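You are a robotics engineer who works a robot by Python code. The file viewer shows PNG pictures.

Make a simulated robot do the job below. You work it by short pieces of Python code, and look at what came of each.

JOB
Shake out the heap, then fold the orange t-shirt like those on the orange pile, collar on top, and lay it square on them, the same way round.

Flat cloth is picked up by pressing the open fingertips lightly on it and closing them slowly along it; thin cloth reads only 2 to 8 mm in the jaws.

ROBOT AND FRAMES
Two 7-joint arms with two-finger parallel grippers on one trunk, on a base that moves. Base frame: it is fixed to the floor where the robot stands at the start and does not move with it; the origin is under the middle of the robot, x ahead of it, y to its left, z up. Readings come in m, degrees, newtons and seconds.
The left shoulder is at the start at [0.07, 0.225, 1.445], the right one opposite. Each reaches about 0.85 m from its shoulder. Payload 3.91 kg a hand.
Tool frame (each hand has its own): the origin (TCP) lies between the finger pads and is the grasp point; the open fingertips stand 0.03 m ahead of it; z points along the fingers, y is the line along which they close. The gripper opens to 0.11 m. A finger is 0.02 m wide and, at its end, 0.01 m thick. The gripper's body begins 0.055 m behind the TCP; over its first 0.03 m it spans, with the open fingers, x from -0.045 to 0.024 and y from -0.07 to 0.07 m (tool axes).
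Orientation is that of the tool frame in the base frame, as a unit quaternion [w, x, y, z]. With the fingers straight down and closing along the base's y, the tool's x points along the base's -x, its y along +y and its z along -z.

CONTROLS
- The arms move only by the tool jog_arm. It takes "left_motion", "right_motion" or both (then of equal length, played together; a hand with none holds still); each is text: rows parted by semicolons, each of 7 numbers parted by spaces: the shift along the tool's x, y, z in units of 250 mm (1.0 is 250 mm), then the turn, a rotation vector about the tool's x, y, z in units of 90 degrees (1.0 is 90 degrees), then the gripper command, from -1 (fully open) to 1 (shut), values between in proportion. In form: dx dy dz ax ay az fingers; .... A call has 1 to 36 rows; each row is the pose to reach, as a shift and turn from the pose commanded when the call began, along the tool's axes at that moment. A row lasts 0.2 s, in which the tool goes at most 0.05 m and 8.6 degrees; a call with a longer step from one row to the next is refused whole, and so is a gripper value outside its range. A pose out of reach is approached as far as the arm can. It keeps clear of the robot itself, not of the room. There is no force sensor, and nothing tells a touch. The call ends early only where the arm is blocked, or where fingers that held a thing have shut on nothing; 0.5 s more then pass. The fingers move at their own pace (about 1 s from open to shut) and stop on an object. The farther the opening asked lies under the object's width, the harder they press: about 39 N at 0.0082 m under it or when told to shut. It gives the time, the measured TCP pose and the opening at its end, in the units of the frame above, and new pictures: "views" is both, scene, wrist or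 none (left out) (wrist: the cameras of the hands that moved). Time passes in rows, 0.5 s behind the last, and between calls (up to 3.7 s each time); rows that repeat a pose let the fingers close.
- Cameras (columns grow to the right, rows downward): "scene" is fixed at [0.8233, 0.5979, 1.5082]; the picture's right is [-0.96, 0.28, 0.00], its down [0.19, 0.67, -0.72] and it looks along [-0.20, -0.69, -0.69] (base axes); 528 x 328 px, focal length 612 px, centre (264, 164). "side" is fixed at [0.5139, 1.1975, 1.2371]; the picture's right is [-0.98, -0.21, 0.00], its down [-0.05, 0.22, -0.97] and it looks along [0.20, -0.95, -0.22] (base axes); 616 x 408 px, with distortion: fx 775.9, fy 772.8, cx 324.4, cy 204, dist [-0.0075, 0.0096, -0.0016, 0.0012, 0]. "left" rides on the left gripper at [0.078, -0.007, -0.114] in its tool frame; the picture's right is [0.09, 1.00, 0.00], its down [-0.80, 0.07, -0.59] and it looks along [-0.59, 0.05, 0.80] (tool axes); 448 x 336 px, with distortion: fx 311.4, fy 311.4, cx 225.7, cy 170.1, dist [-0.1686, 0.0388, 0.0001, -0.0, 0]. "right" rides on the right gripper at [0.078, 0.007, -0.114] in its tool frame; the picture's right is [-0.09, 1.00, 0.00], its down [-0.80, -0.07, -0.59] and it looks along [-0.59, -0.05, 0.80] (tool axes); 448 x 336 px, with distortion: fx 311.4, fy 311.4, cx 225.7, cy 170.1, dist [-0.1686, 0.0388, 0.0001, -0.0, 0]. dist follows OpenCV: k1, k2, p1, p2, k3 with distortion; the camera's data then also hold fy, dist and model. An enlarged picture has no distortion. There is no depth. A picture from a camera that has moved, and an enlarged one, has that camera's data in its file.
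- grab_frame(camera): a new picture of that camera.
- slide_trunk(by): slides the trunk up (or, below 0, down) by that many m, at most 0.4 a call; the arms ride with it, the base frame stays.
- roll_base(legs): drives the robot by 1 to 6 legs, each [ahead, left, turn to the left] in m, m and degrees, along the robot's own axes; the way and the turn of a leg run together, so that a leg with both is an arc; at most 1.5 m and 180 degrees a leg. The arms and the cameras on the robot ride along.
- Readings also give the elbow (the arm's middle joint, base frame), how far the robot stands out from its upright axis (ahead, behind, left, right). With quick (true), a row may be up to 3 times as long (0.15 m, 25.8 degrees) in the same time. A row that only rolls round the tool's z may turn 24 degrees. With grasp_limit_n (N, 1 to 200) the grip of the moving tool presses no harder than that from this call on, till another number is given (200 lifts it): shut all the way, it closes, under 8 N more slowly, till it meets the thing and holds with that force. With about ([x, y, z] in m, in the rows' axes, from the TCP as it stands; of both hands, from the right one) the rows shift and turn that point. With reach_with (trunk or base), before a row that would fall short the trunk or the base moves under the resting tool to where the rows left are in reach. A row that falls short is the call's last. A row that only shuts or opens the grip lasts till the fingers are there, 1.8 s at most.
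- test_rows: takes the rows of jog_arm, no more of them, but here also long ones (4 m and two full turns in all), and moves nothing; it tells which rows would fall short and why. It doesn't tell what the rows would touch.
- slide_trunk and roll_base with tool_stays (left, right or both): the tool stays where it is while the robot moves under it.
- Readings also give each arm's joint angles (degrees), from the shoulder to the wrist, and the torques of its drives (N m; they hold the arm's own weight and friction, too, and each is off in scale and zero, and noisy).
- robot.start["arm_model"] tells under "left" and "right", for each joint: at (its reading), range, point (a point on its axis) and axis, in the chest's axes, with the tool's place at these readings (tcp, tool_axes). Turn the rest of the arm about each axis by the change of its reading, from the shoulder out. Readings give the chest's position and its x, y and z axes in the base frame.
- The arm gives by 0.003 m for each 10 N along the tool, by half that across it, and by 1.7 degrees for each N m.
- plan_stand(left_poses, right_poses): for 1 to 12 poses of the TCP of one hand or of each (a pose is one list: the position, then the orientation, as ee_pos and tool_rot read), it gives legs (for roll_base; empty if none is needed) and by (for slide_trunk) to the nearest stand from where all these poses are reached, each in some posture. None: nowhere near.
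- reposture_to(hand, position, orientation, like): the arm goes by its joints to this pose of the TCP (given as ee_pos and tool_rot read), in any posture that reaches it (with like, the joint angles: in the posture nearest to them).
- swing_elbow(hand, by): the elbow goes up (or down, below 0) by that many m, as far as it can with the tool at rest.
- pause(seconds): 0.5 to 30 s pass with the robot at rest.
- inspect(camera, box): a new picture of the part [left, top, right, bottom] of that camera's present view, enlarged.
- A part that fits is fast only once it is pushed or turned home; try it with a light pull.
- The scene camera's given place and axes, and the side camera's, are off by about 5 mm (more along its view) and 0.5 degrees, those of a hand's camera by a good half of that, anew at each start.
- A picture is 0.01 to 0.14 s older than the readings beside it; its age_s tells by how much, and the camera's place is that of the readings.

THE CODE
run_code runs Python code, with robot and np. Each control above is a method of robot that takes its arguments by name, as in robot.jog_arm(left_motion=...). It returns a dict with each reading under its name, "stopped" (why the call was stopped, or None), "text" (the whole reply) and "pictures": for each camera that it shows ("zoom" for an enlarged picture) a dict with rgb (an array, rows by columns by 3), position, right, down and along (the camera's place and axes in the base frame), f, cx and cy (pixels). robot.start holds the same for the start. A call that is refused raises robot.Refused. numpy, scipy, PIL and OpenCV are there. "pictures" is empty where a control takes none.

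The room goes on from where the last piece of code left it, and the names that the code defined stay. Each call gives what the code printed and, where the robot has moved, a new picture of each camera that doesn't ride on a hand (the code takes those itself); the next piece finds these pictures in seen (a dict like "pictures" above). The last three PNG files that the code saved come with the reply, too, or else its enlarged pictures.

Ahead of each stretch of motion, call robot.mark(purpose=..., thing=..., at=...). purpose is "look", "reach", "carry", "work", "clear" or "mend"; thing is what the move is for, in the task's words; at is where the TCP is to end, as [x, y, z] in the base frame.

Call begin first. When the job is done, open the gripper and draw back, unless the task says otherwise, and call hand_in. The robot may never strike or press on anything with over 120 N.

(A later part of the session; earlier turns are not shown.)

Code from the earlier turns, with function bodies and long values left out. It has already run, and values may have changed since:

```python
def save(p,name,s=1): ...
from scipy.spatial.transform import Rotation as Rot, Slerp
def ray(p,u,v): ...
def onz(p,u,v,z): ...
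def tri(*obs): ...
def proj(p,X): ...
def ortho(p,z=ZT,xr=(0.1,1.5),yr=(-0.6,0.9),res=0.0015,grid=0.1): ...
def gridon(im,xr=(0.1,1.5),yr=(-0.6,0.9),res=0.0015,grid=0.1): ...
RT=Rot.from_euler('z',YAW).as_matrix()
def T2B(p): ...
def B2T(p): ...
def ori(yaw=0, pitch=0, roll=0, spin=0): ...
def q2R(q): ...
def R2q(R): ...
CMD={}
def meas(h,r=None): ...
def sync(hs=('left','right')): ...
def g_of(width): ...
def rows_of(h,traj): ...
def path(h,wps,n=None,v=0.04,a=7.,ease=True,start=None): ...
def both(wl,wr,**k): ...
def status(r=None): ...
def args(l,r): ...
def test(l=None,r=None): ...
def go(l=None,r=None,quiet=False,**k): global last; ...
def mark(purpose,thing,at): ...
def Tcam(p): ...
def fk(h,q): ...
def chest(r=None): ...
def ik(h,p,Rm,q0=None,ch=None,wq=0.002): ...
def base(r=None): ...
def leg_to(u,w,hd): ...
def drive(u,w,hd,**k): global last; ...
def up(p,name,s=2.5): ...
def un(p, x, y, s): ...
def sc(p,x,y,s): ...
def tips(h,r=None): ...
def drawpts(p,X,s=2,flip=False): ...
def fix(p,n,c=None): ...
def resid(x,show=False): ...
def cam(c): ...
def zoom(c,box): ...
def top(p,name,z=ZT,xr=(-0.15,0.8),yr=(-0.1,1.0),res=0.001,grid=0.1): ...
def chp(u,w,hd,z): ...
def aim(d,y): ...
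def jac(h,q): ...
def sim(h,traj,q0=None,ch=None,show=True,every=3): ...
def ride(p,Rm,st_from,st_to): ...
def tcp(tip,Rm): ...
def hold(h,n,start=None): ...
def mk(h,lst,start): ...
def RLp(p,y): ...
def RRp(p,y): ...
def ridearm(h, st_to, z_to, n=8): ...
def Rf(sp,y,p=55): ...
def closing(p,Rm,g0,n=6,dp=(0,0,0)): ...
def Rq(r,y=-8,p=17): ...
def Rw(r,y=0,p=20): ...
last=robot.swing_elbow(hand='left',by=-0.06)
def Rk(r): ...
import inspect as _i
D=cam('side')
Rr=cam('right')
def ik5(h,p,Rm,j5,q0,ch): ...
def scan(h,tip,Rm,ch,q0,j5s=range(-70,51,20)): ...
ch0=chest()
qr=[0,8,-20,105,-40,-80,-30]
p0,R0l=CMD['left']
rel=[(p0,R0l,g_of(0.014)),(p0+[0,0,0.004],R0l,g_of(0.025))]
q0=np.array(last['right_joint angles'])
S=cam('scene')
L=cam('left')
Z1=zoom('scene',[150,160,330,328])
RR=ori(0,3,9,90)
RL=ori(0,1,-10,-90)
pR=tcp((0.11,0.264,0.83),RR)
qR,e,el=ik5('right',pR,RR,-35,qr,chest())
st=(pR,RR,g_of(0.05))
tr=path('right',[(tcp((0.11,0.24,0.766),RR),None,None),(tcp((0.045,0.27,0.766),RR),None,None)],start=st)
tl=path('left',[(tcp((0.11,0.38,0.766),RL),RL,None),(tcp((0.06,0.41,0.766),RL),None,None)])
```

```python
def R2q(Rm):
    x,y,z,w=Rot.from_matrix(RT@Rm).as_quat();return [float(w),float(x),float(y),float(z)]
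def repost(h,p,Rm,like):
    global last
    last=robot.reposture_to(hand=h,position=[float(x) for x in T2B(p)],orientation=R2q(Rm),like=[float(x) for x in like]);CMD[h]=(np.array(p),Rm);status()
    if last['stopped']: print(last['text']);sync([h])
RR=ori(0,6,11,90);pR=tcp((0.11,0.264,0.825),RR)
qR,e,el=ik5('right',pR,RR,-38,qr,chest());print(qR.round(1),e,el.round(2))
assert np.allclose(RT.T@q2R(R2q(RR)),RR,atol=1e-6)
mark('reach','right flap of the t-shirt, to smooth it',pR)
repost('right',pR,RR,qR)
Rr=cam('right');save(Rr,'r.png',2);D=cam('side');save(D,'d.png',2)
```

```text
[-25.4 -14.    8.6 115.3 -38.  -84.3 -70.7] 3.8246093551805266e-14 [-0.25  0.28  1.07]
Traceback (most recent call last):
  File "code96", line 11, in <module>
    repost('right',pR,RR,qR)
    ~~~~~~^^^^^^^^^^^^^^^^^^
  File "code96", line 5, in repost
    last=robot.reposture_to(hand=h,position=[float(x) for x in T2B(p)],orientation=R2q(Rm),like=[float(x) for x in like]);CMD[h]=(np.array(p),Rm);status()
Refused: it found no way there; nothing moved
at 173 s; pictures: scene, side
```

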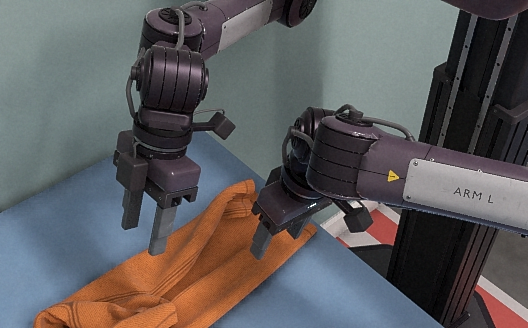

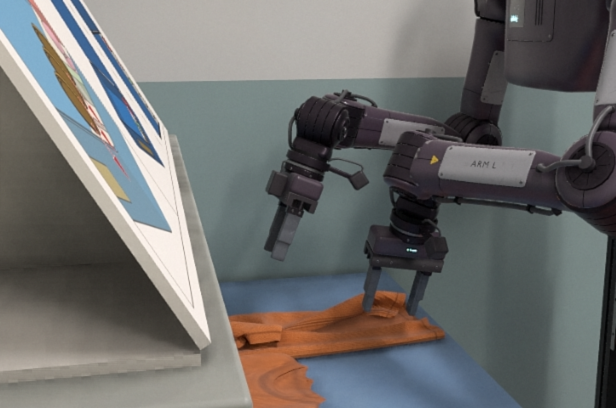

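```python
for rl in (3,6,9):
  for pit in (6,12):
    RR=ori(0,pit,rl,90);pR=tcp((0.11,0.26,0.825),RR)
    for j5 in (-55,-45,-35):
        qR,e,el=ik5('right',pR,RR,j5,qr,chest());print(rl,pit,qR.round(0),el.round(2))
```

```text
3 6 [-21.   3.  -2. 114. -55. -84. -36.] [-0.24  0.2   1.05]
3 6 [-23.   3.  -3. 115. -45. -84. -45.] [-0.25  0.2   1.05]
3 6 [-24.   3.  -5. 116. -35. -84. -54.] [-0.26  0.2   1.06]
3 12 [-18.  25. -16. 116. -55. -70. -13.] [-0.23  0.09  1.07]
3 12 [-23.  19. -12. 117. -45. -73. -29.] [-0.25  0.12  1.07]
3 12 [-26.  15. -11. 118. -35. -75. -42.] [-0.27  0.13  1.07]
6 6 [-22.  -3.   3. 114. -55. -84. -44.] [-0.25  0.22  1.05]
6 6 [-24.  -3.   2. 115. -45. -84. -53.] [-0.26  0.23  1.06]
6 6 [-26.  -3.   0. 116. -35. -84. -61.] [-0.26  0.23  1.06]
6 12 [-22.  19.  -9. 116. -55. -69. -22.] [-0.25  0.12  1.07]
6 12 [-26.  11.  -5. 117. -45. -73. -39.] [-0.27  0.15  1.06]
6 12 [-28.   7.  -4. 118. -35. -74. -52.] [-0.28  0.18  1.07]
9 6 [-23. -10.   9. 114. -55. -84. -52.] [-0.25  0.26  1.06]
9 6 [-24. -10.   7. 115. -45. -84. -61.] [-0.25  0.26  1.06]
9 6 [-26. -10.   5. 116. -35. -84. -69.] [-0.26  0.26  1.06]
9 12 [-25.   8.  -0. 116. -55. -70. -36.] [-0.26  0.17  1.06]
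9 12 [-28.   1.   2. 117. -45. -73. -51.] [-0.28  0.21  1.06]
9 12 [-30.  -3.   2. 118. -35. -75. -64.] [-0.28  0.23  1.07]
at 173 s; pictures: none, as the robot has not moved
```

```python
RR=ori(0,9,7,90);pR=tcp((0.11,0.26,0.825),RR)
qR,e,el=ik5('right',pR,RR,-38,qr,chest());print(qR.round(1),e,el.round(2))
mark('reach','right flap of the t-shirt, to smooth it',pR)
try:
    repost('right',pR,RR,qR)
    Rr=cam('right');save(Rr,'r.png',2);D=cam('side');save(D,'d.png',2)
except robot.Refused as ex:
    print(ex)
    tr=path('right',[(pR,RR,None)]);print(robot.test_rows(**args(None,tr))['text'])
```

```text
[-27.2  -1.5   0.5 116.8 -38.  -79.1 -57.8] 1.803575470067338e-14 [-0.27  0.22  1.06]
left tcp [0.1198 0.4054 0.8487] z [ 0.17 -0.21 -0.96] y [0.99 0.   0.17] w 0.0607 elbow [-0.006  0.76   1.083] q [20.9, 26.2, -63.1, 103.6, -58.2, -60.0, 37.4]
right tcp [0.1057 0.2568 0.8542] z [ 0.15  0.12 -0.98] y [-0.99 -0.   -0.15] w 0.0508 elbow [-0.272  0.219  1.064] q [-27.7, -1.7, 0.5, 117.1, -37.2, -79.0, -58.9]
base [-0.207   0.4306] -4.2 chest z 1.3385 t 176.3 stopped None
at 176 s; pictures: scene, side, r.png, d.png
```

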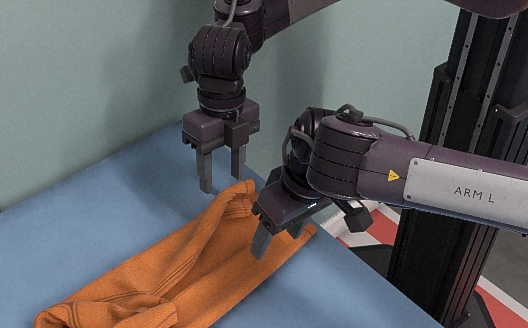

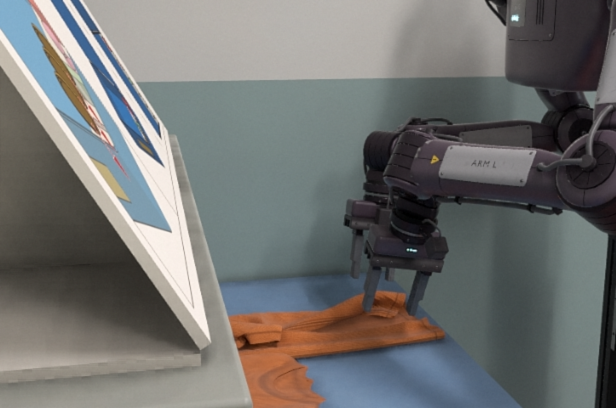

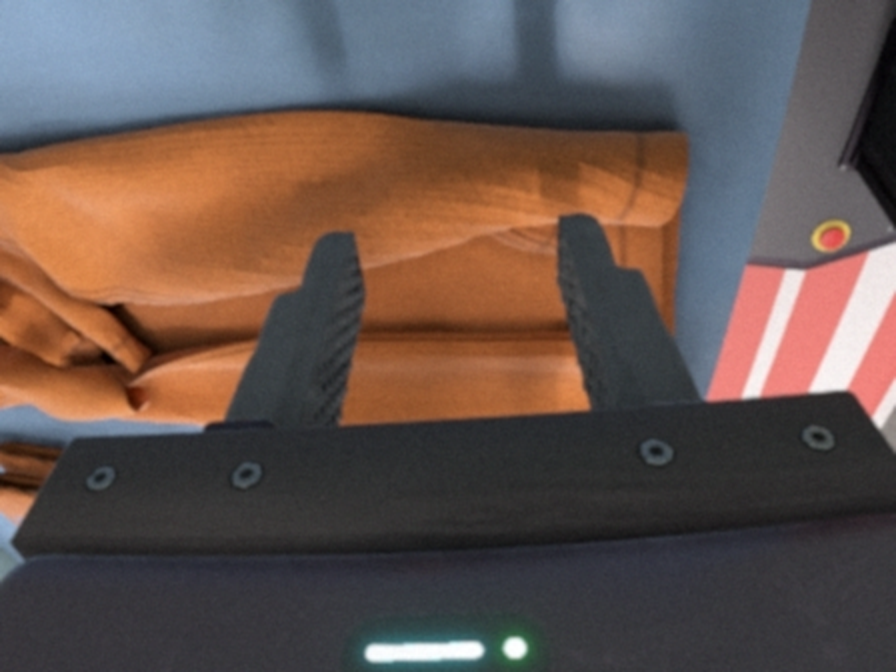

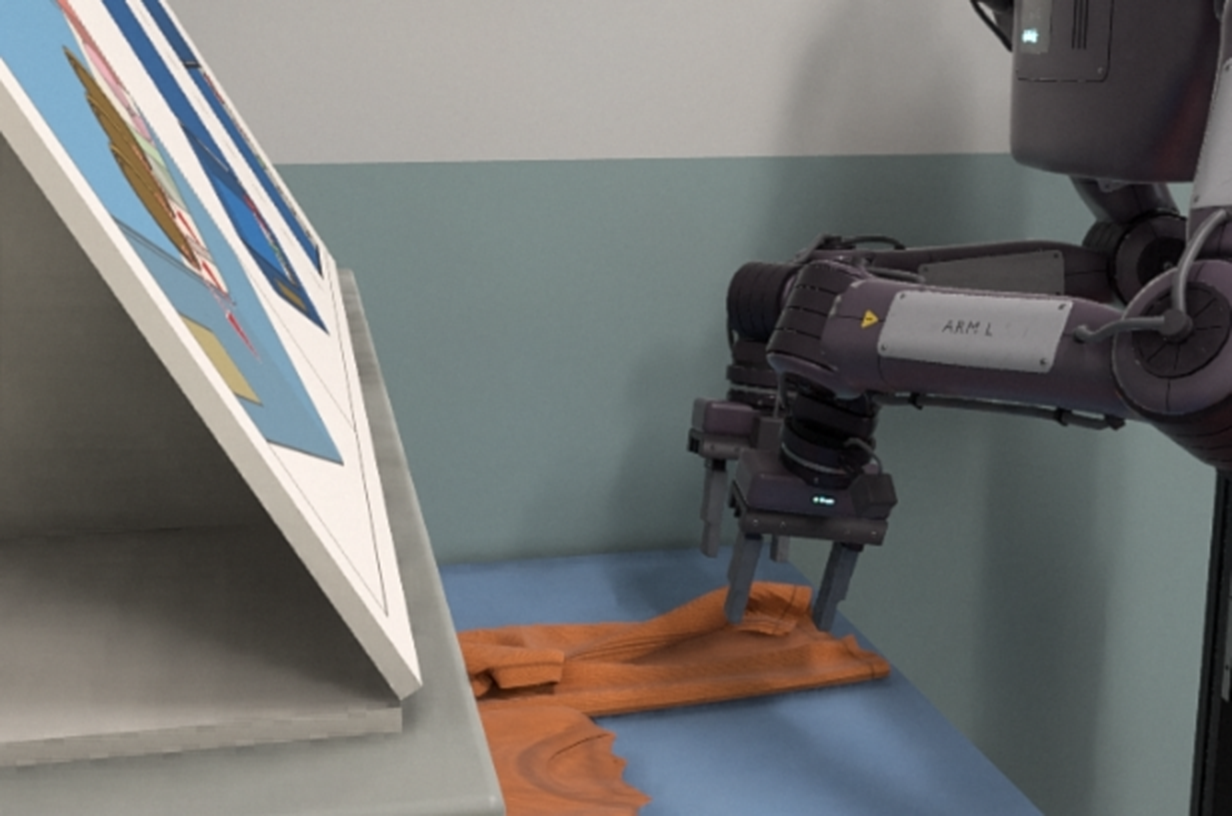

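```python
RR2=ori(0,3,6,90);RL2=ori(0,2,-9,-90)
wl=[(tcp((0.115,0.383,0.785),RL2),RL2,g_of(0.05)),(tcp((0.113,0.38,0.768),RL2),None,None),(tcp((0.113,0.38,0.7675),RL2),None,None)]
wr=[(tcp((0.108,0.264,0.80),RR2),RR2,g_of(0.035)),(tcp((0.108,0.247,0.782),RR2),None,None),(tcp((0.108,0.24,0.768),RR2),None,None)]
tl=path('left',wl,n=6);tl=tl+[tl[-1]]*3
tr=path('right',wr,n=9)
sim('left',tl);sim('right',tr)
t=robot.test_rows(**args(tl,tr))['text'];print(t)
if 'every row' in t:
    mark('work','right flap of the t-shirt: smooth it flat',tr[-1][0])
    go(tl,tr)
    print(tips('left')[:,2].min(),tips('right')[:,2].min())
    Rr=cam('right');save(Rr,'r.png',2);Z1=zoom('scene',[150,160,330,328]);save(Z1,'z1.png',2);L=cam('left');save(L,'l.png',2)
```

```text
left 2 [ 21.  19. -61.  93. -65. -58.  40.] elbow [-0.    0.72  1.07] wrist [0.1  0.42 1.01] err 0.0
left 5 [ 22.  17. -64.  87. -60. -56.  36.] elbow [-0.    0.71  1.07] wrist [0.11 0.41 0.98] err 0.0
left 8 [ 22.  17. -64.  87. -60. -56.  36.] elbow [-0.    0.71  1.07] wrist [0.11 0.41 0.98] err 0.0
right 2 [-24.  -2.  -1. 112. -36. -82. -58.] elbow [-0.26  0.22  1.06] wrist [0.09 0.24 1.03] err 0.0
right 5 [-22.  -1.   1. 108. -36. -81. -59.] elbow [-0.25  0.22  1.05] wrist [0.1  0.23 1.01] err 0.0
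right 8 [-22.   0.   2. 104. -36. -78. -60.] elbow [-0.25  0.21  1.05] wrist [0.1  0.22 0.99] err 0.0
every row is in reach
left tcp [0.1122 0.3843 0.797 ] z [ 0.03 -0.16 -0.99] y [1.   0.   0.03] w 0.0499 elbow [-0.001  0.715  1.07 ] q [21.4, 17.4, -63.4, 88.0, -59.9, -56.8, 35.7]
right tcp [0.1067 0.2371 0.7983] z [ 0.05  0.11 -0.99] y [-1.    0.   -0.05] w 0.0317 elbow [-0.247  0.208  1.053] q [-22.2, 0.1, 1.9, 104.7, -36.6, -78.0, -59.8]
base [-0.207   0.4306] -4.2 chest z 1.3385 t 179.0 stopped None
0.764618775871141 0.7662426435691505
at 179 s; pictures: scene, side, r.png, z1.png, l.png
```

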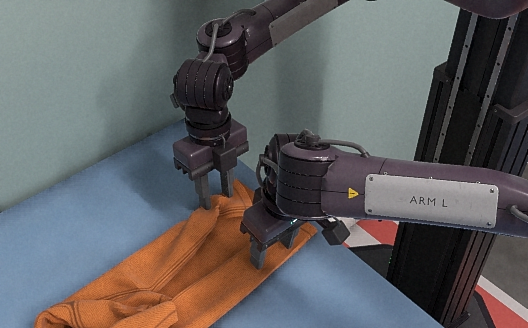

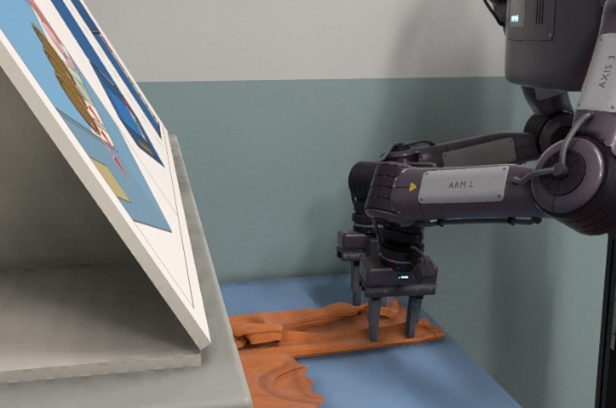

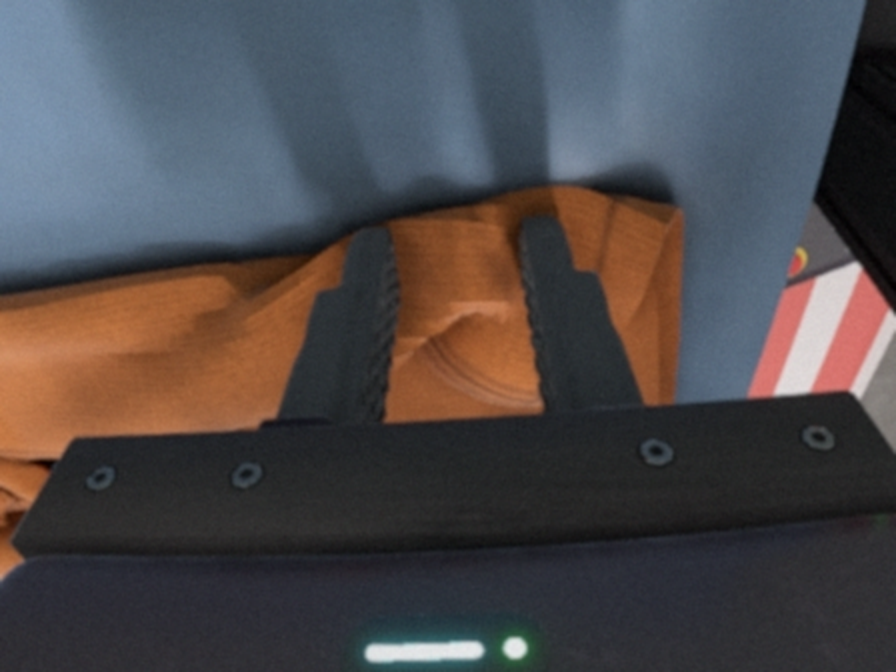

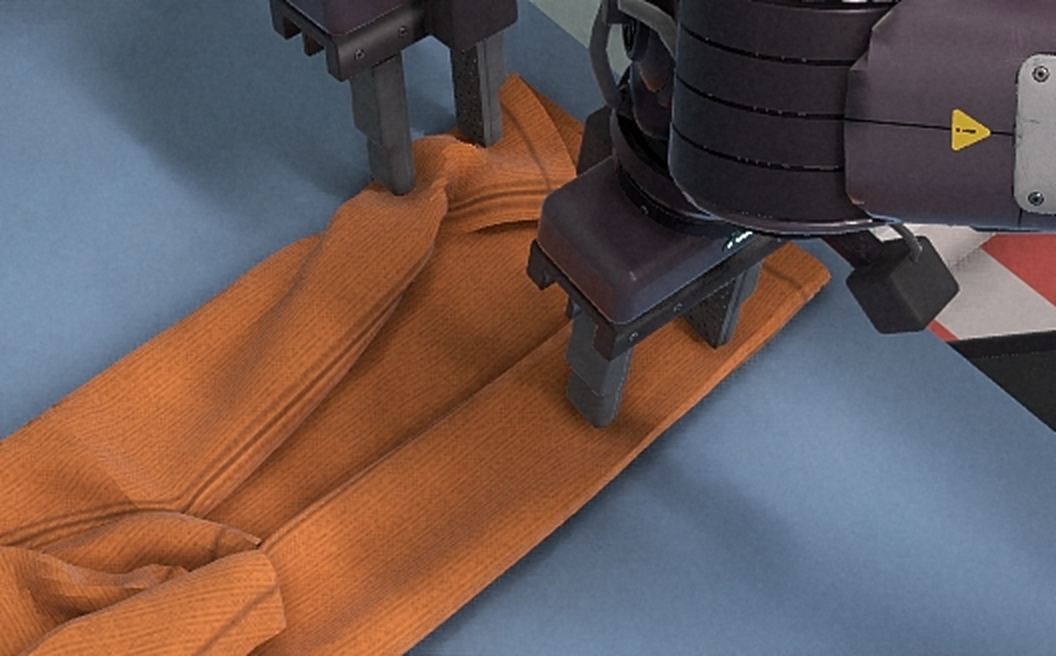

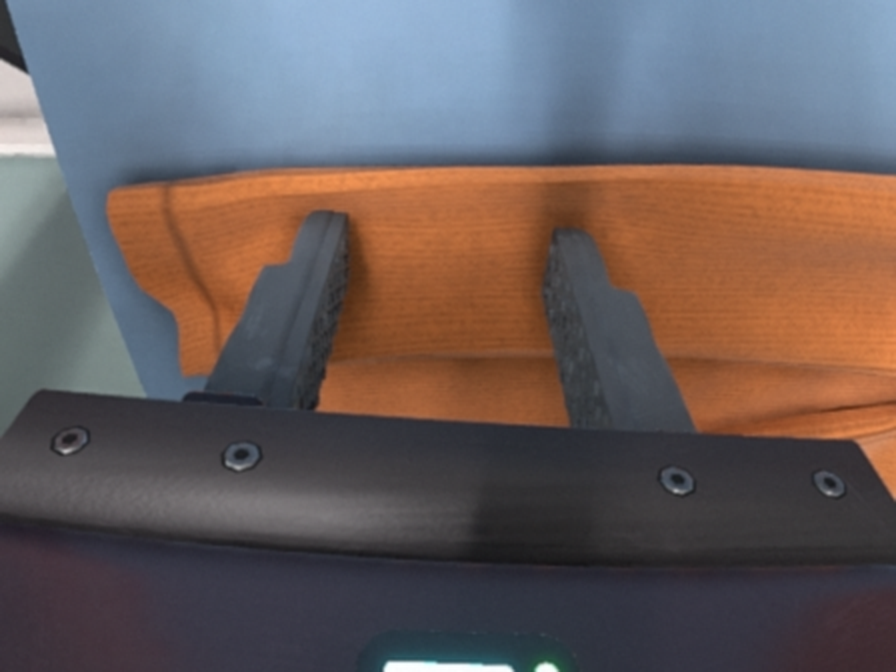

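```python
RR3=ori(-4,2,6,90);RL3=ori(-4,2,-9,-90)
wl=[(tcp((0.068,0.402,0.7675),RL3),RL3,None)]
wr=[(tcp((0.053,0.261,0.7675),RR3),RR3,g_of(0.052))]
tl,tr=both(wl,wr,n=7)
tr=[(p,Rm,g_of(0.035+0.017*min(1,(k+1)/4))) for k,(p,Rm,g) in enumerate(tr)]
sim('left',tl);sim('right',tr)
t=robot.test_rows(**args(tl,tr))['text'];print(t)
if 'every row' in t:
    mark('work','t-shirt: slide it straight, hem over the table edge',tr[-1][0])
    go(tl,tr)
    print(tips('left')[:,2].min(),tips('right')[:,2].min())
    Rr=cam('right');save(Rr,'r.png',2);Z1=zoom('scene',[0,130,350,328]);save(Z1,'z1.png',2);L=cam('left');save(L,'l.png',2)
```

```text
left 2 [ 20.  20. -64.  91. -60. -57.  35.] elbow [-0.01  0.73  1.07] wrist [0.09 0.42 0.98] err 0.0
left 5 [ 18.  23. -66.  95. -59. -57.  35.] elbow [-0.02  0.74  1.07] wrist [0.07 0.44 0.98] err 0.0
left 6 [ 18.  23. -67.  96. -58. -57.  34.] elbow [-0.02  0.75  1.07] wrist [0.06 0.44 0.98] err 0.0
right 2 [-26.   2.  -1. 107. -34. -76. -57.] elbow [-0.27  0.2   1.06] wrist [0.08 0.23 0.99] err 0.0
right 5 [-31.   5.  -5. 110. -30. -75. -54.] elbow [-0.29  0.19  1.07] wrist [0.05 0.24 0.99] err 0.0
right 6 [-31.   6.  -5. 111. -30. -74. -54.] elbow [-0.29  0.18  1.07] wrist [0.04 0.24 0.99] err 0.0
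every row is in reach
left tcp [0.0674 0.4056 0.7971] z [ 0.02 -0.16 -0.99] y [ 1.   -0.07  0.03] w 0.0499 elbow [-0.02   0.745  1.072] q [17.9, 23.1, -66.5, 96.0, -58.6, -57.7, 34.8]
right tcp [0.0519 0.2585 0.7977] z [ 0.04  0.1  -0.99] y [-1.    0.07 -0.03] w 0.0517 elbow [-0.295  0.183  1.075] q [-31.9, 6.0, -5.5, 111.4, -29.9, -74.1, -52.9]
base [-0.207   0.4306] -4.2 chest z 1.3385 t 181.1 stopped None
0.7648734589878744 0.7655887711233176
at 181 s; pictures: scene, side, r.png, z1.png, l.png
```

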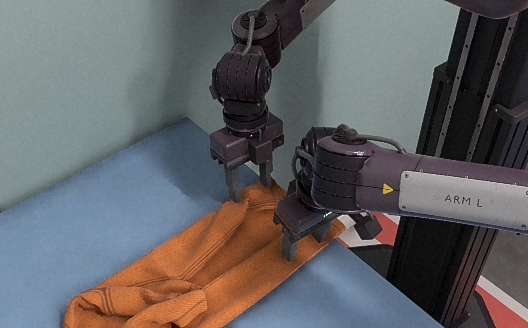

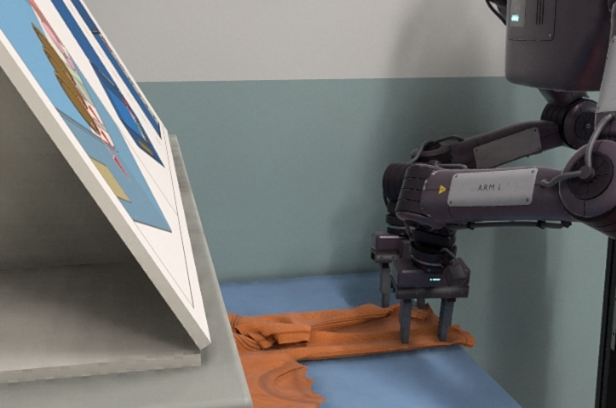

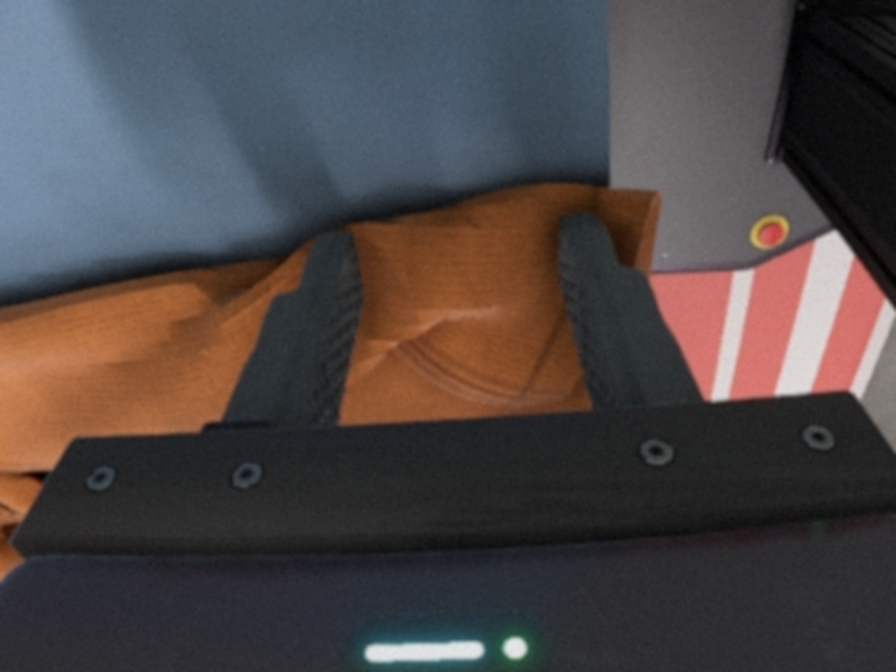

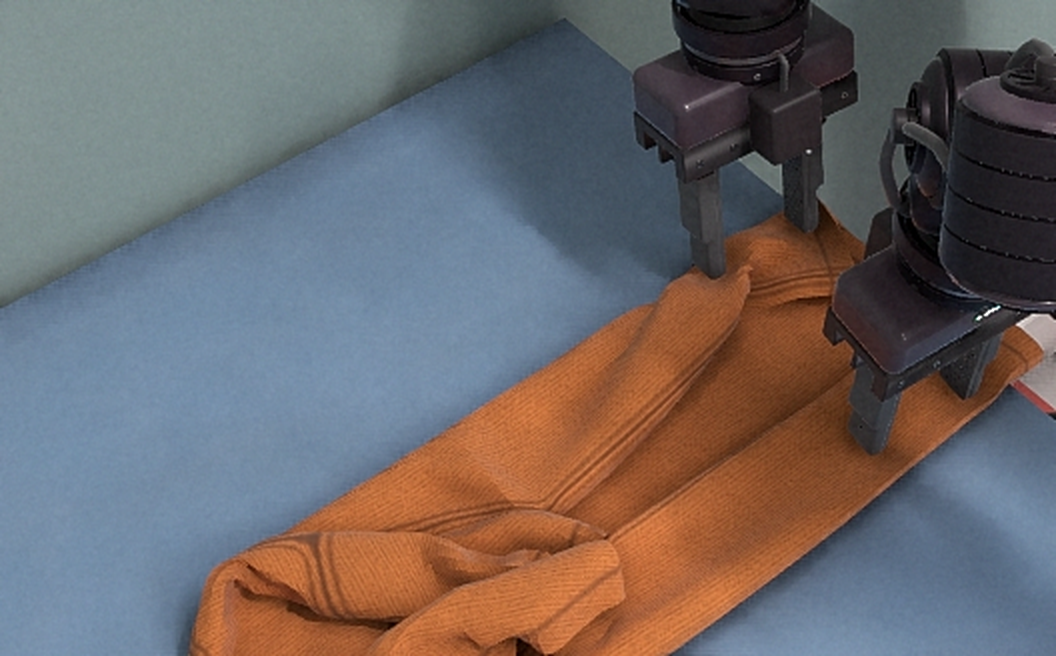

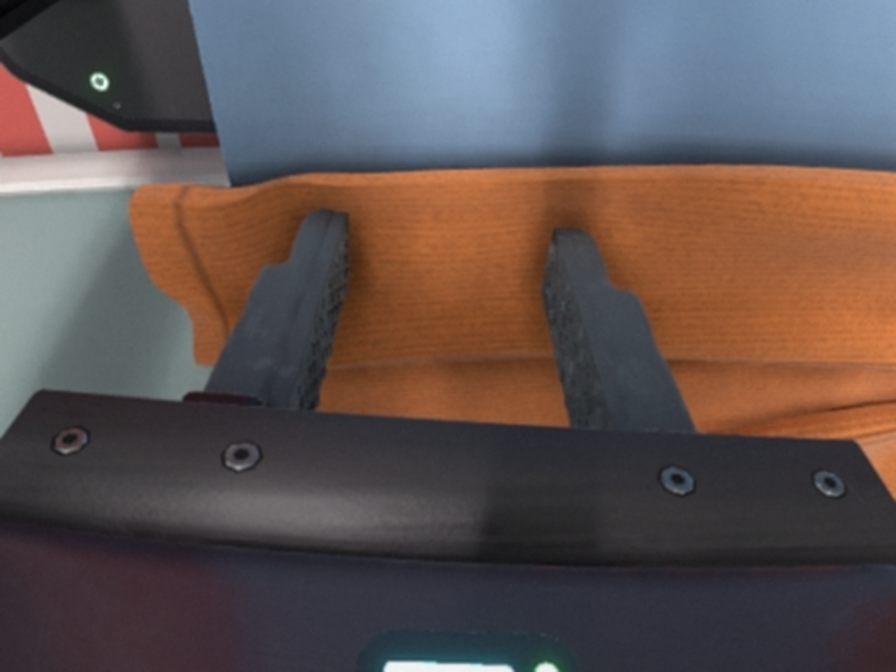

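```python
print('right hem',onz(*sc(Rr,655,192,2),0.765).round(3),onz(*sc(Rr,652,268,2),0.765).round(3), tri(sc(Rr,657,195,2),sc(Z1,820,199,2)))
print('right crease',[onz(*sc(Rr,x,y,2),0.768).round(3) for x,y in((550,184),(400,218),(300,258),(150,277),(0,320))])
print('left hem',tri(sc(L,132,188,2),sc(Z1,1042,352,2)),onz(*sc(L,197,362,2),0.765).round(3))
print('left crease',[onz(*sc(L,x,y,2),0.768).round(3) for x,y in((300,174),(550,168),(750,165),(890,172))])
Z3=zoom('scene',[50,248,220,328]);save(Z3,'z3.png',2)
Z4=zoom('side',[215,295,345,375]);save(Z4,'z4.png',2)
S=cam('scene');top(S,'t.png',z=0.772,xr=(-0.06,0.46),yr=(0.18,0.5),res=0.0006,grid=0.05);
```

```text
right hem [0.002 0.249 0.765] [0.002 0.273 0.765] (array([-0.0007,  0.253 ,  0.7617]), [0.0016, 0.0016])
right crease [array([0.028, 0.242, 0.768]), array([0.065, 0.246, 0.768]), array([0.094, 0.254, 0.768]), array([0.139, 0.254, 0.768]), array([0.199, 0.261, 0.768])]
left hem (array([-0.0144,  0.4149,  0.7592]), [0.0023, 0.0023]) [-0.009  0.358  0.765]
left crease [array([0.034, 0.425, 0.768]), array([0.091, 0.427, 0.768]), array([0.139, 0.43 , 0.768]), array([0.177, 0.431, 0.768])]
at 181 s; pictures: z3.png, z4.png, t.png
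```

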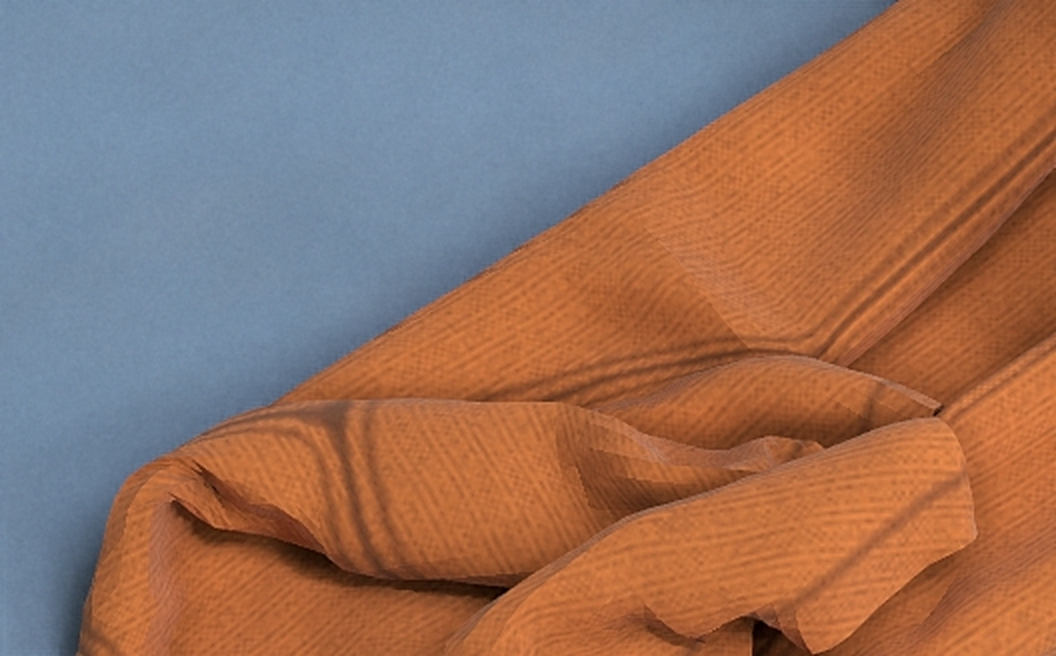

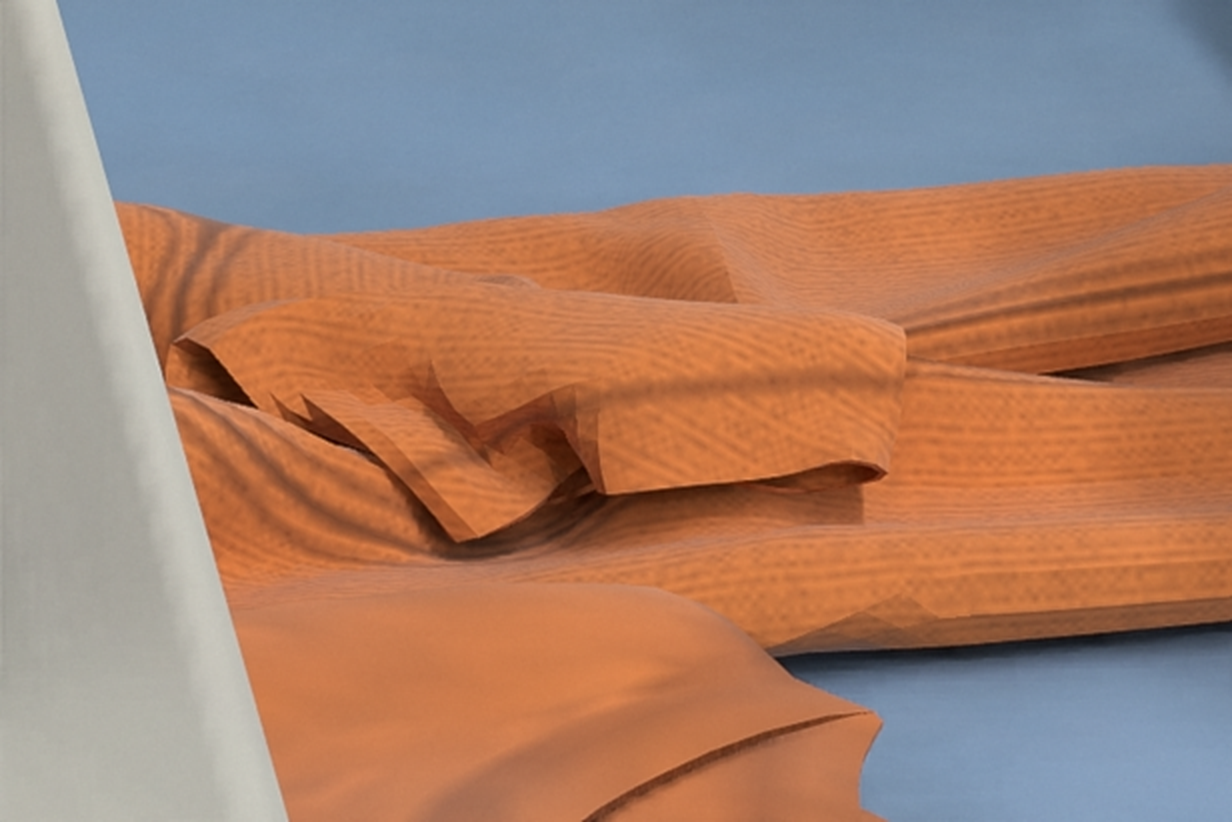

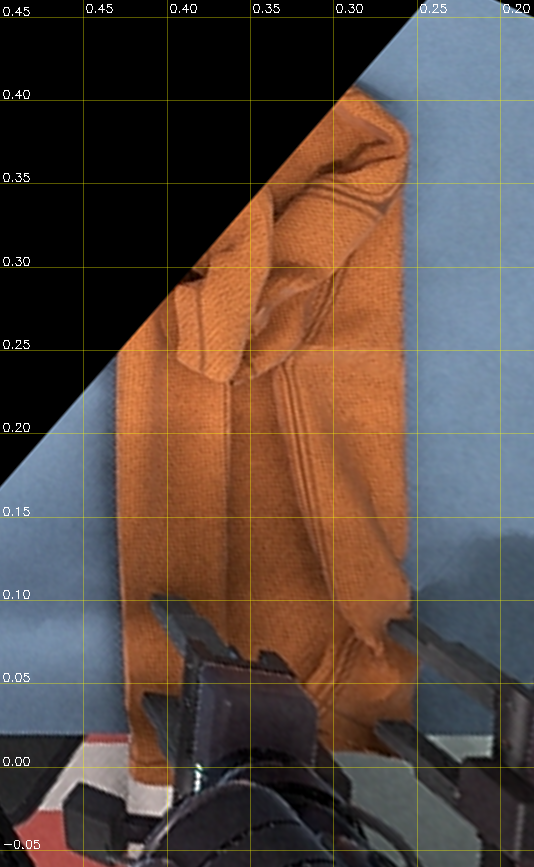

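```python
d=np.array([-0.014,0,0])
tl,tr=both([(CMD['left'][0]+d,None,None)],[(CMD['right'][0]+d,None,None)],n=3)
tl+= [tl[-1]];tr+=[tr[-1]]
RRs=ori(0,14,8,90);RLs=ori(0,14,-10,-90)
wl=[(tl[-1][0]+[0.003,0,0.035],None,None),(tcp((0.16,0.405,0.86),ori(0,8,-10,-90)),ori(0,8,-10,-90),None),(tcp((0.30,0.40,0.86),RLs),RLs,None)]
wr=[(tr[-1][0]+[0.003,0,0.035],None,None),(tcp((0.16,0.268,0.86),ori(0,8,7,90)),ori(0,8,7,90),None),(tcp((0.30,0.27,0.86),RRs),RRs,None)]
tl2=path('left',wl,n=11,start=tl[-1]);tr2=path('right',wr,n=11,start=tr[-1])
sim('left',tl+tl2);sim('right',tr+tr2)
t=robot.test_rows(**args(tl+tl2,tr+tr2))['text'];print(t)
if 'every row' in t:
    mark('work','t-shirt: slide it, hem over the table edge',tr[-1][0])
    go(tl,tr,quiet=True)
    Rr=cam('right');save(Rr,'r0.png',2)
    print('z',tips('left')[:,2].min(),tips('right')[:,2].min())
```

```text
left 2 [ 17.  24. -68.  97. -57. -58.  35.] elbow [-0.03  0.75  1.07] wrist [0.05 0.44 0.98] err 0.0
left 5 [ 16.  22. -62. 102. -71. -61.  44.] elbow [-0.03  0.74  1.07] wrist [0.05 0.44 1.02] err 0.0
left 8 [ 27.  21. -59. 102. -83. -57.  56.] elbow [0.02 0.73 1.09] wrist [0.11 0.44 1.07] err 0.0
left 11 [ 34.  20. -57.  91. -74. -54.  43.] elbow [0.05 0.72 1.11] wrist [0.19 0.44 1.07] err 0.0
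left 14 [ 40.  17. -57.  79. -66. -50.  32.] elbow [0.08 0.71 1.12] wrist [0.25 0.44 1.07] err 0.0
right 2 [-34.   7.  -6. 112. -29. -73. -53.] elbow [-0.3   0.18  1.08] wrist [0.03 0.24 0.99] err 0.0
right 5 [-35.   1.  -2. 119. -34. -79. -54.] elbow [-0.31  0.21  1.08] wrist [0.03 0.24 1.02] err 0.0
right 8 [-22.  -9.   2. 118. -37. -89. -62.] elbow [-0.25  0.25  1.06] wrist [0.1  0.24 1.07] err 0.0
right 11 [ -6.  -8.   2. 104. -35. -88. -63.] elbow [-0.16  0.24  1.04] wrist [0.18 0.24 1.07] err 0.0
right 14 [  6.  -5.   0.  92. -32. -83. -63.] elbow [-0.1   0.23  1.04] wrist [0.25 0.24 1.07] err 0.0
every row is in reach
z 0.7651734589878744 0.7654848893715623
at 183 s; pictures: scene, side, r0.png
```

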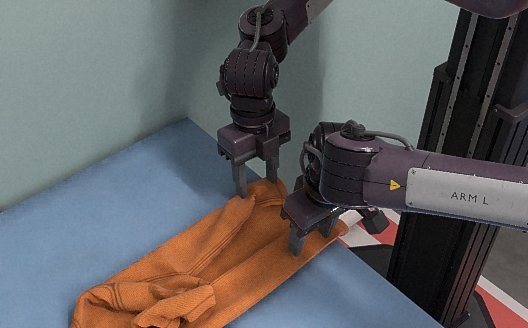

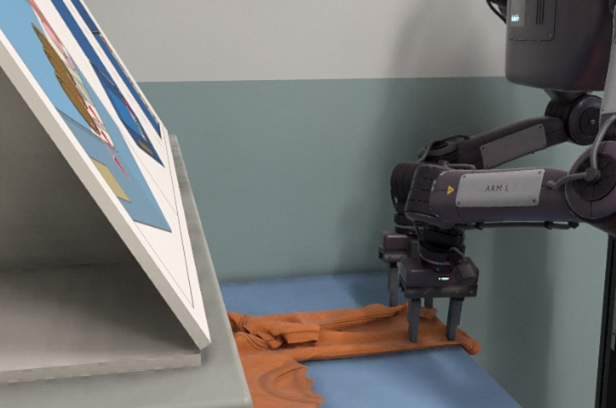

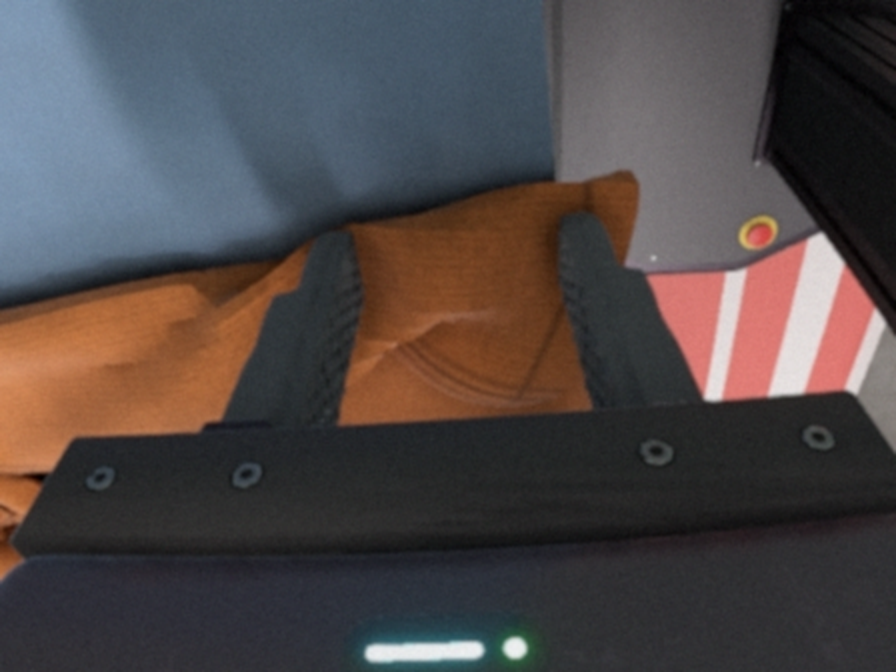

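```python
Ra_=ori(0,10,-11,-90);Rb_=ori(0,8,6,90)
wl=[(CMD['left'][0]+[0.006,0,0.025],ori(-3,4,-11,-90),None),(tcp((0.17,0.405,0.825),Ra_),Ra_,None),(tcp((0.30,0.40,0.85),RLs),RLs,None)]
wr=[(CMD['right'][0]+[0.006,0,0.03],None,None),(tcp((0.17,0.268,0.835),Rb_),Rb_,None),(tcp((0.30,0.27,0.85),RRs),RRs,None)]
tl,tr=both(wl,wr,n=11)
a1=sim('left',tl,every=2);a2=sim('right',tr,every=2)
t=robot.test_rows(**args(tl,tr))['text'];print(t)
if 'every row' in t and min(x[0][4] for x in a1)>-79:
    mark('reach','sleeves and shoulders of the t-shirt',tr[-1][0])
    go(tl,tr)
    Rr=cam('right');save(Rr,'r.png',2);L=cam('left');save(L,'l.png',2);Z1=zoom('scene',[40,160,370,328]);save(Z1,'z1.png',2)
```

```text
left 1 [ 17.  26. -65. 103. -60. -60.  37.] elbow [-0.03  0.76  1.08] wrist [0.05 0.44 1.01] err 0.0
left 3 [ 20.  25. -61. 101. -64. -59.  39.] elbow [-0.01  0.75  1.08] wrist [0.09 0.45 1.03] err 0.0
left 5 [ 26.  23. -58.  96. -64. -57.  36.] elbow [0.02 0.74 1.09] wrist [0.14 0.45 1.04] err 0.0
left 7 [ 31.  20. -56.  89. -65. -55.  33.] elbow [0.04 0.73 1.1 ] wrist [0.19 0.44 1.05] err 0.0
left 9 [ 36.  17. -55.  80. -64. -52.  28.] elbow [0.06 0.71 1.11] wrist [0.24 0.44 1.06] err 0.0
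left 10 [ 38.  16. -55.  78. -63. -52.  27.] elbow [0.07 0.71 1.11] wrist [0.25 0.44 1.06] err 0.0
right 1 [-34.   2.  -2. 118. -34. -79. -54.] elbow [-0.31  0.2   1.08] wrist [0.04 0.24 1.02] err 0.0
right 3 [-26.  -2.  -1. 116. -35. -83. -57.] elbow [-0.27  0.22  1.06] wrist [0.08 0.24 1.04] err 0.0
right 5 [-15.  -4.  -1. 109. -35. -86. -59.] elbow [-0.21  0.23  1.04] wrist [0.14 0.25 1.05] err 0.0
right 7 [ -5.  -5.  -0. 101. -34. -85. -61.] elbow [-0.16  0.23  1.04] wrist [0.19 0.24 1.06] err 0.0
right 9 [  4.  -4.  -0.  92. -33. -82. -62.] elbow [-0.11  0.22  1.04] wrist [0.24 0.24 1.06] err 0.0
right 10 [  6.  -4.  -0.  90. -33. -81. -62.] elbow [-0.1   0.22  1.04] wrist [0.25 0.24 1.06] err 0.0
every row is in reach
left tcp [0.2933 0.4047 0.8783] z [ 0.23 -0.17 -0.96] y [ 0.97 -0.    0.24] w 0.0499 elbow [0.071 0.707 1.113] q [37.5, 16.5, -55.0, 79.4, -64.5, -52.6, 28.6]
right tcp [0.2927 0.2659 0.8789] z [ 0.24  0.14 -0.96] y [-0.97  0.   -0.24] w 0.0517 elbow [-0.106  0.223  1.041] q [4.8, -4.4, 0.2, 91.6, -34.1, -81.5, -60.7]
base [-0.207   0.4306] -4.2 chest z 1.3375 t 185.8 stopped None
at 186 s; pictures: scene, side, r.png, l.png, z1.png
```

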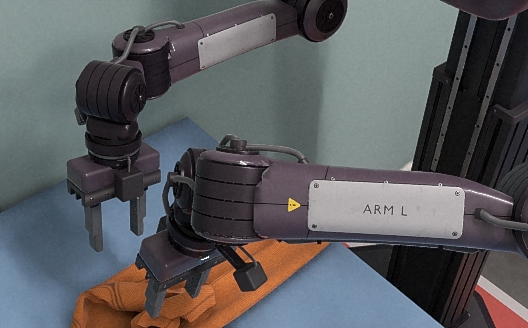

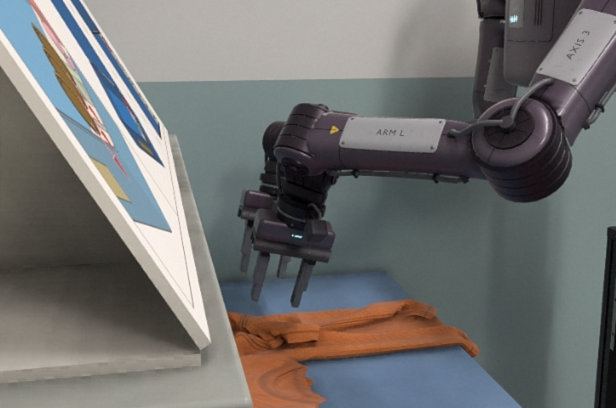

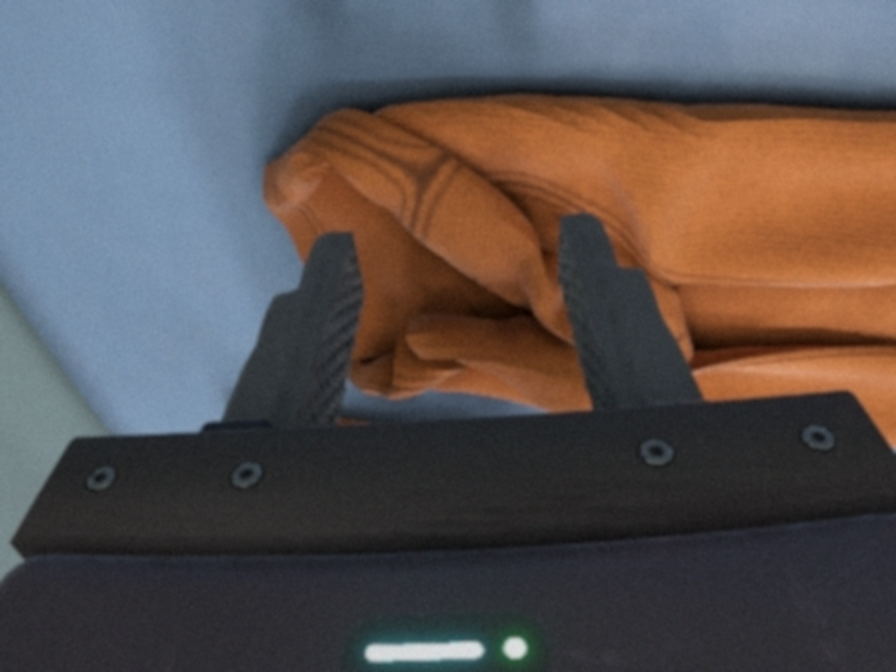

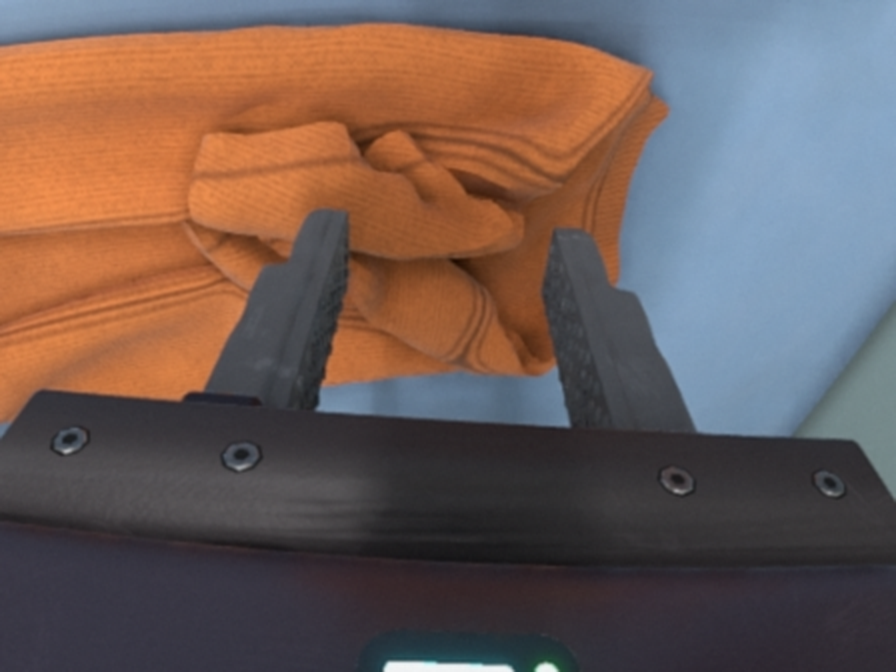

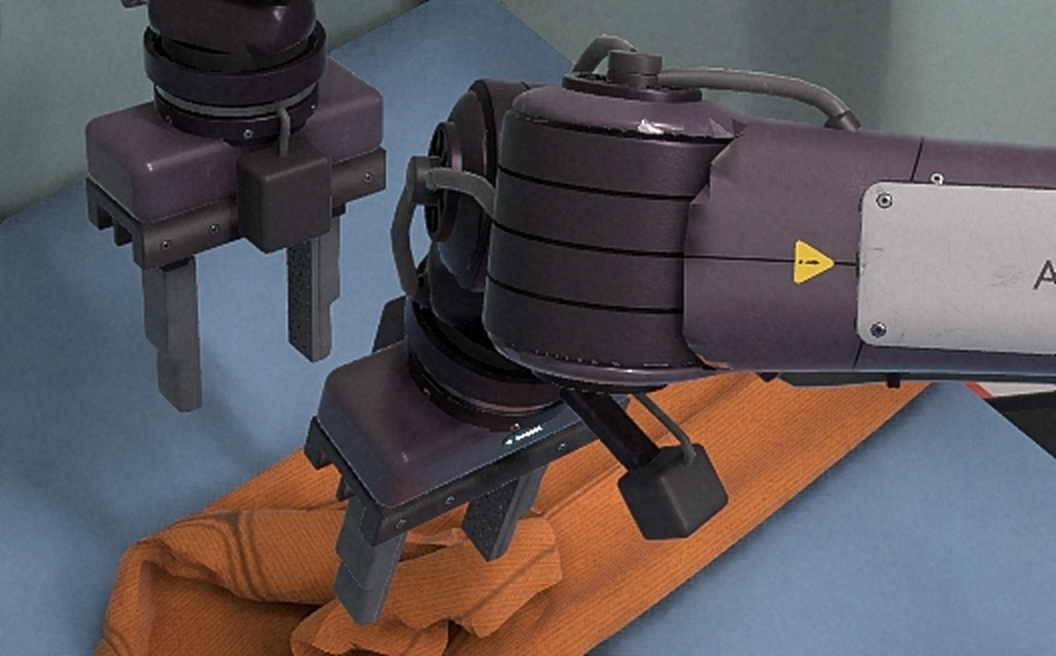

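```python
top(L,'tl.png',z=0.772,xr=(0.15,0.43),yr=(0.22,0.46),res=0.0004,grid=0.05);
top(Rr,'tr.png',z=0.772,xr=(0.15,0.43),yr=(0.22,0.46),res=0.0004,grid=0.05);
print('L shoulder corner',onz(*sc(L,652,72,2),0.772).round(3),'L collar',onz(*sc(L,668,112,2),0.766).round(3))
print('L arm/shoulder junction',tri(sc(L,565,178,2),sc(Rr,398,345,2)))
print('L sleeve tip',tri(sc(L,520,228,2),sc(Rr,412,335,2)))
print('R junction',tri(sc(Rr,420,185,2),sc(Z1,240,520,2)),tri(sc(L,478,350,2),sc(Rr,420,190,2)))
print('R corner',tri(sc(Rr,325,115,2),sc(Z1,140,538,2)))
print('R collar',onz(*sc(Rr,264,180,2),0.768).round(3))
Z2=zoom('side',[340,280,500,370]);save(Z2,'z2.png',1.6)
```

```text
L shoulder corner [0.393 0.416 0.772] L collar [0.41  0.397 0.766]
L arm/shoulder junction (array([0.358 , 0.3792, 0.7823]), [0.0044, 0.0044])
L sleeve tip (array([0.3435, 0.3619, 0.7899]), [0.0016, 0.0016])
R junction (array([0.3263, 0.287 , 0.7881]), [0.0026, 0.0026]) (array([0.3342, 0.2908, 0.7853]), [0.004, 0.004])
R corner (array([0.3615, 0.2624, 0.7821]), [0.0012, 0.0012])
R collar [0.406 0.298 0.768]
at 186 s; pictures: tl.png, tr.png, z2.png
```

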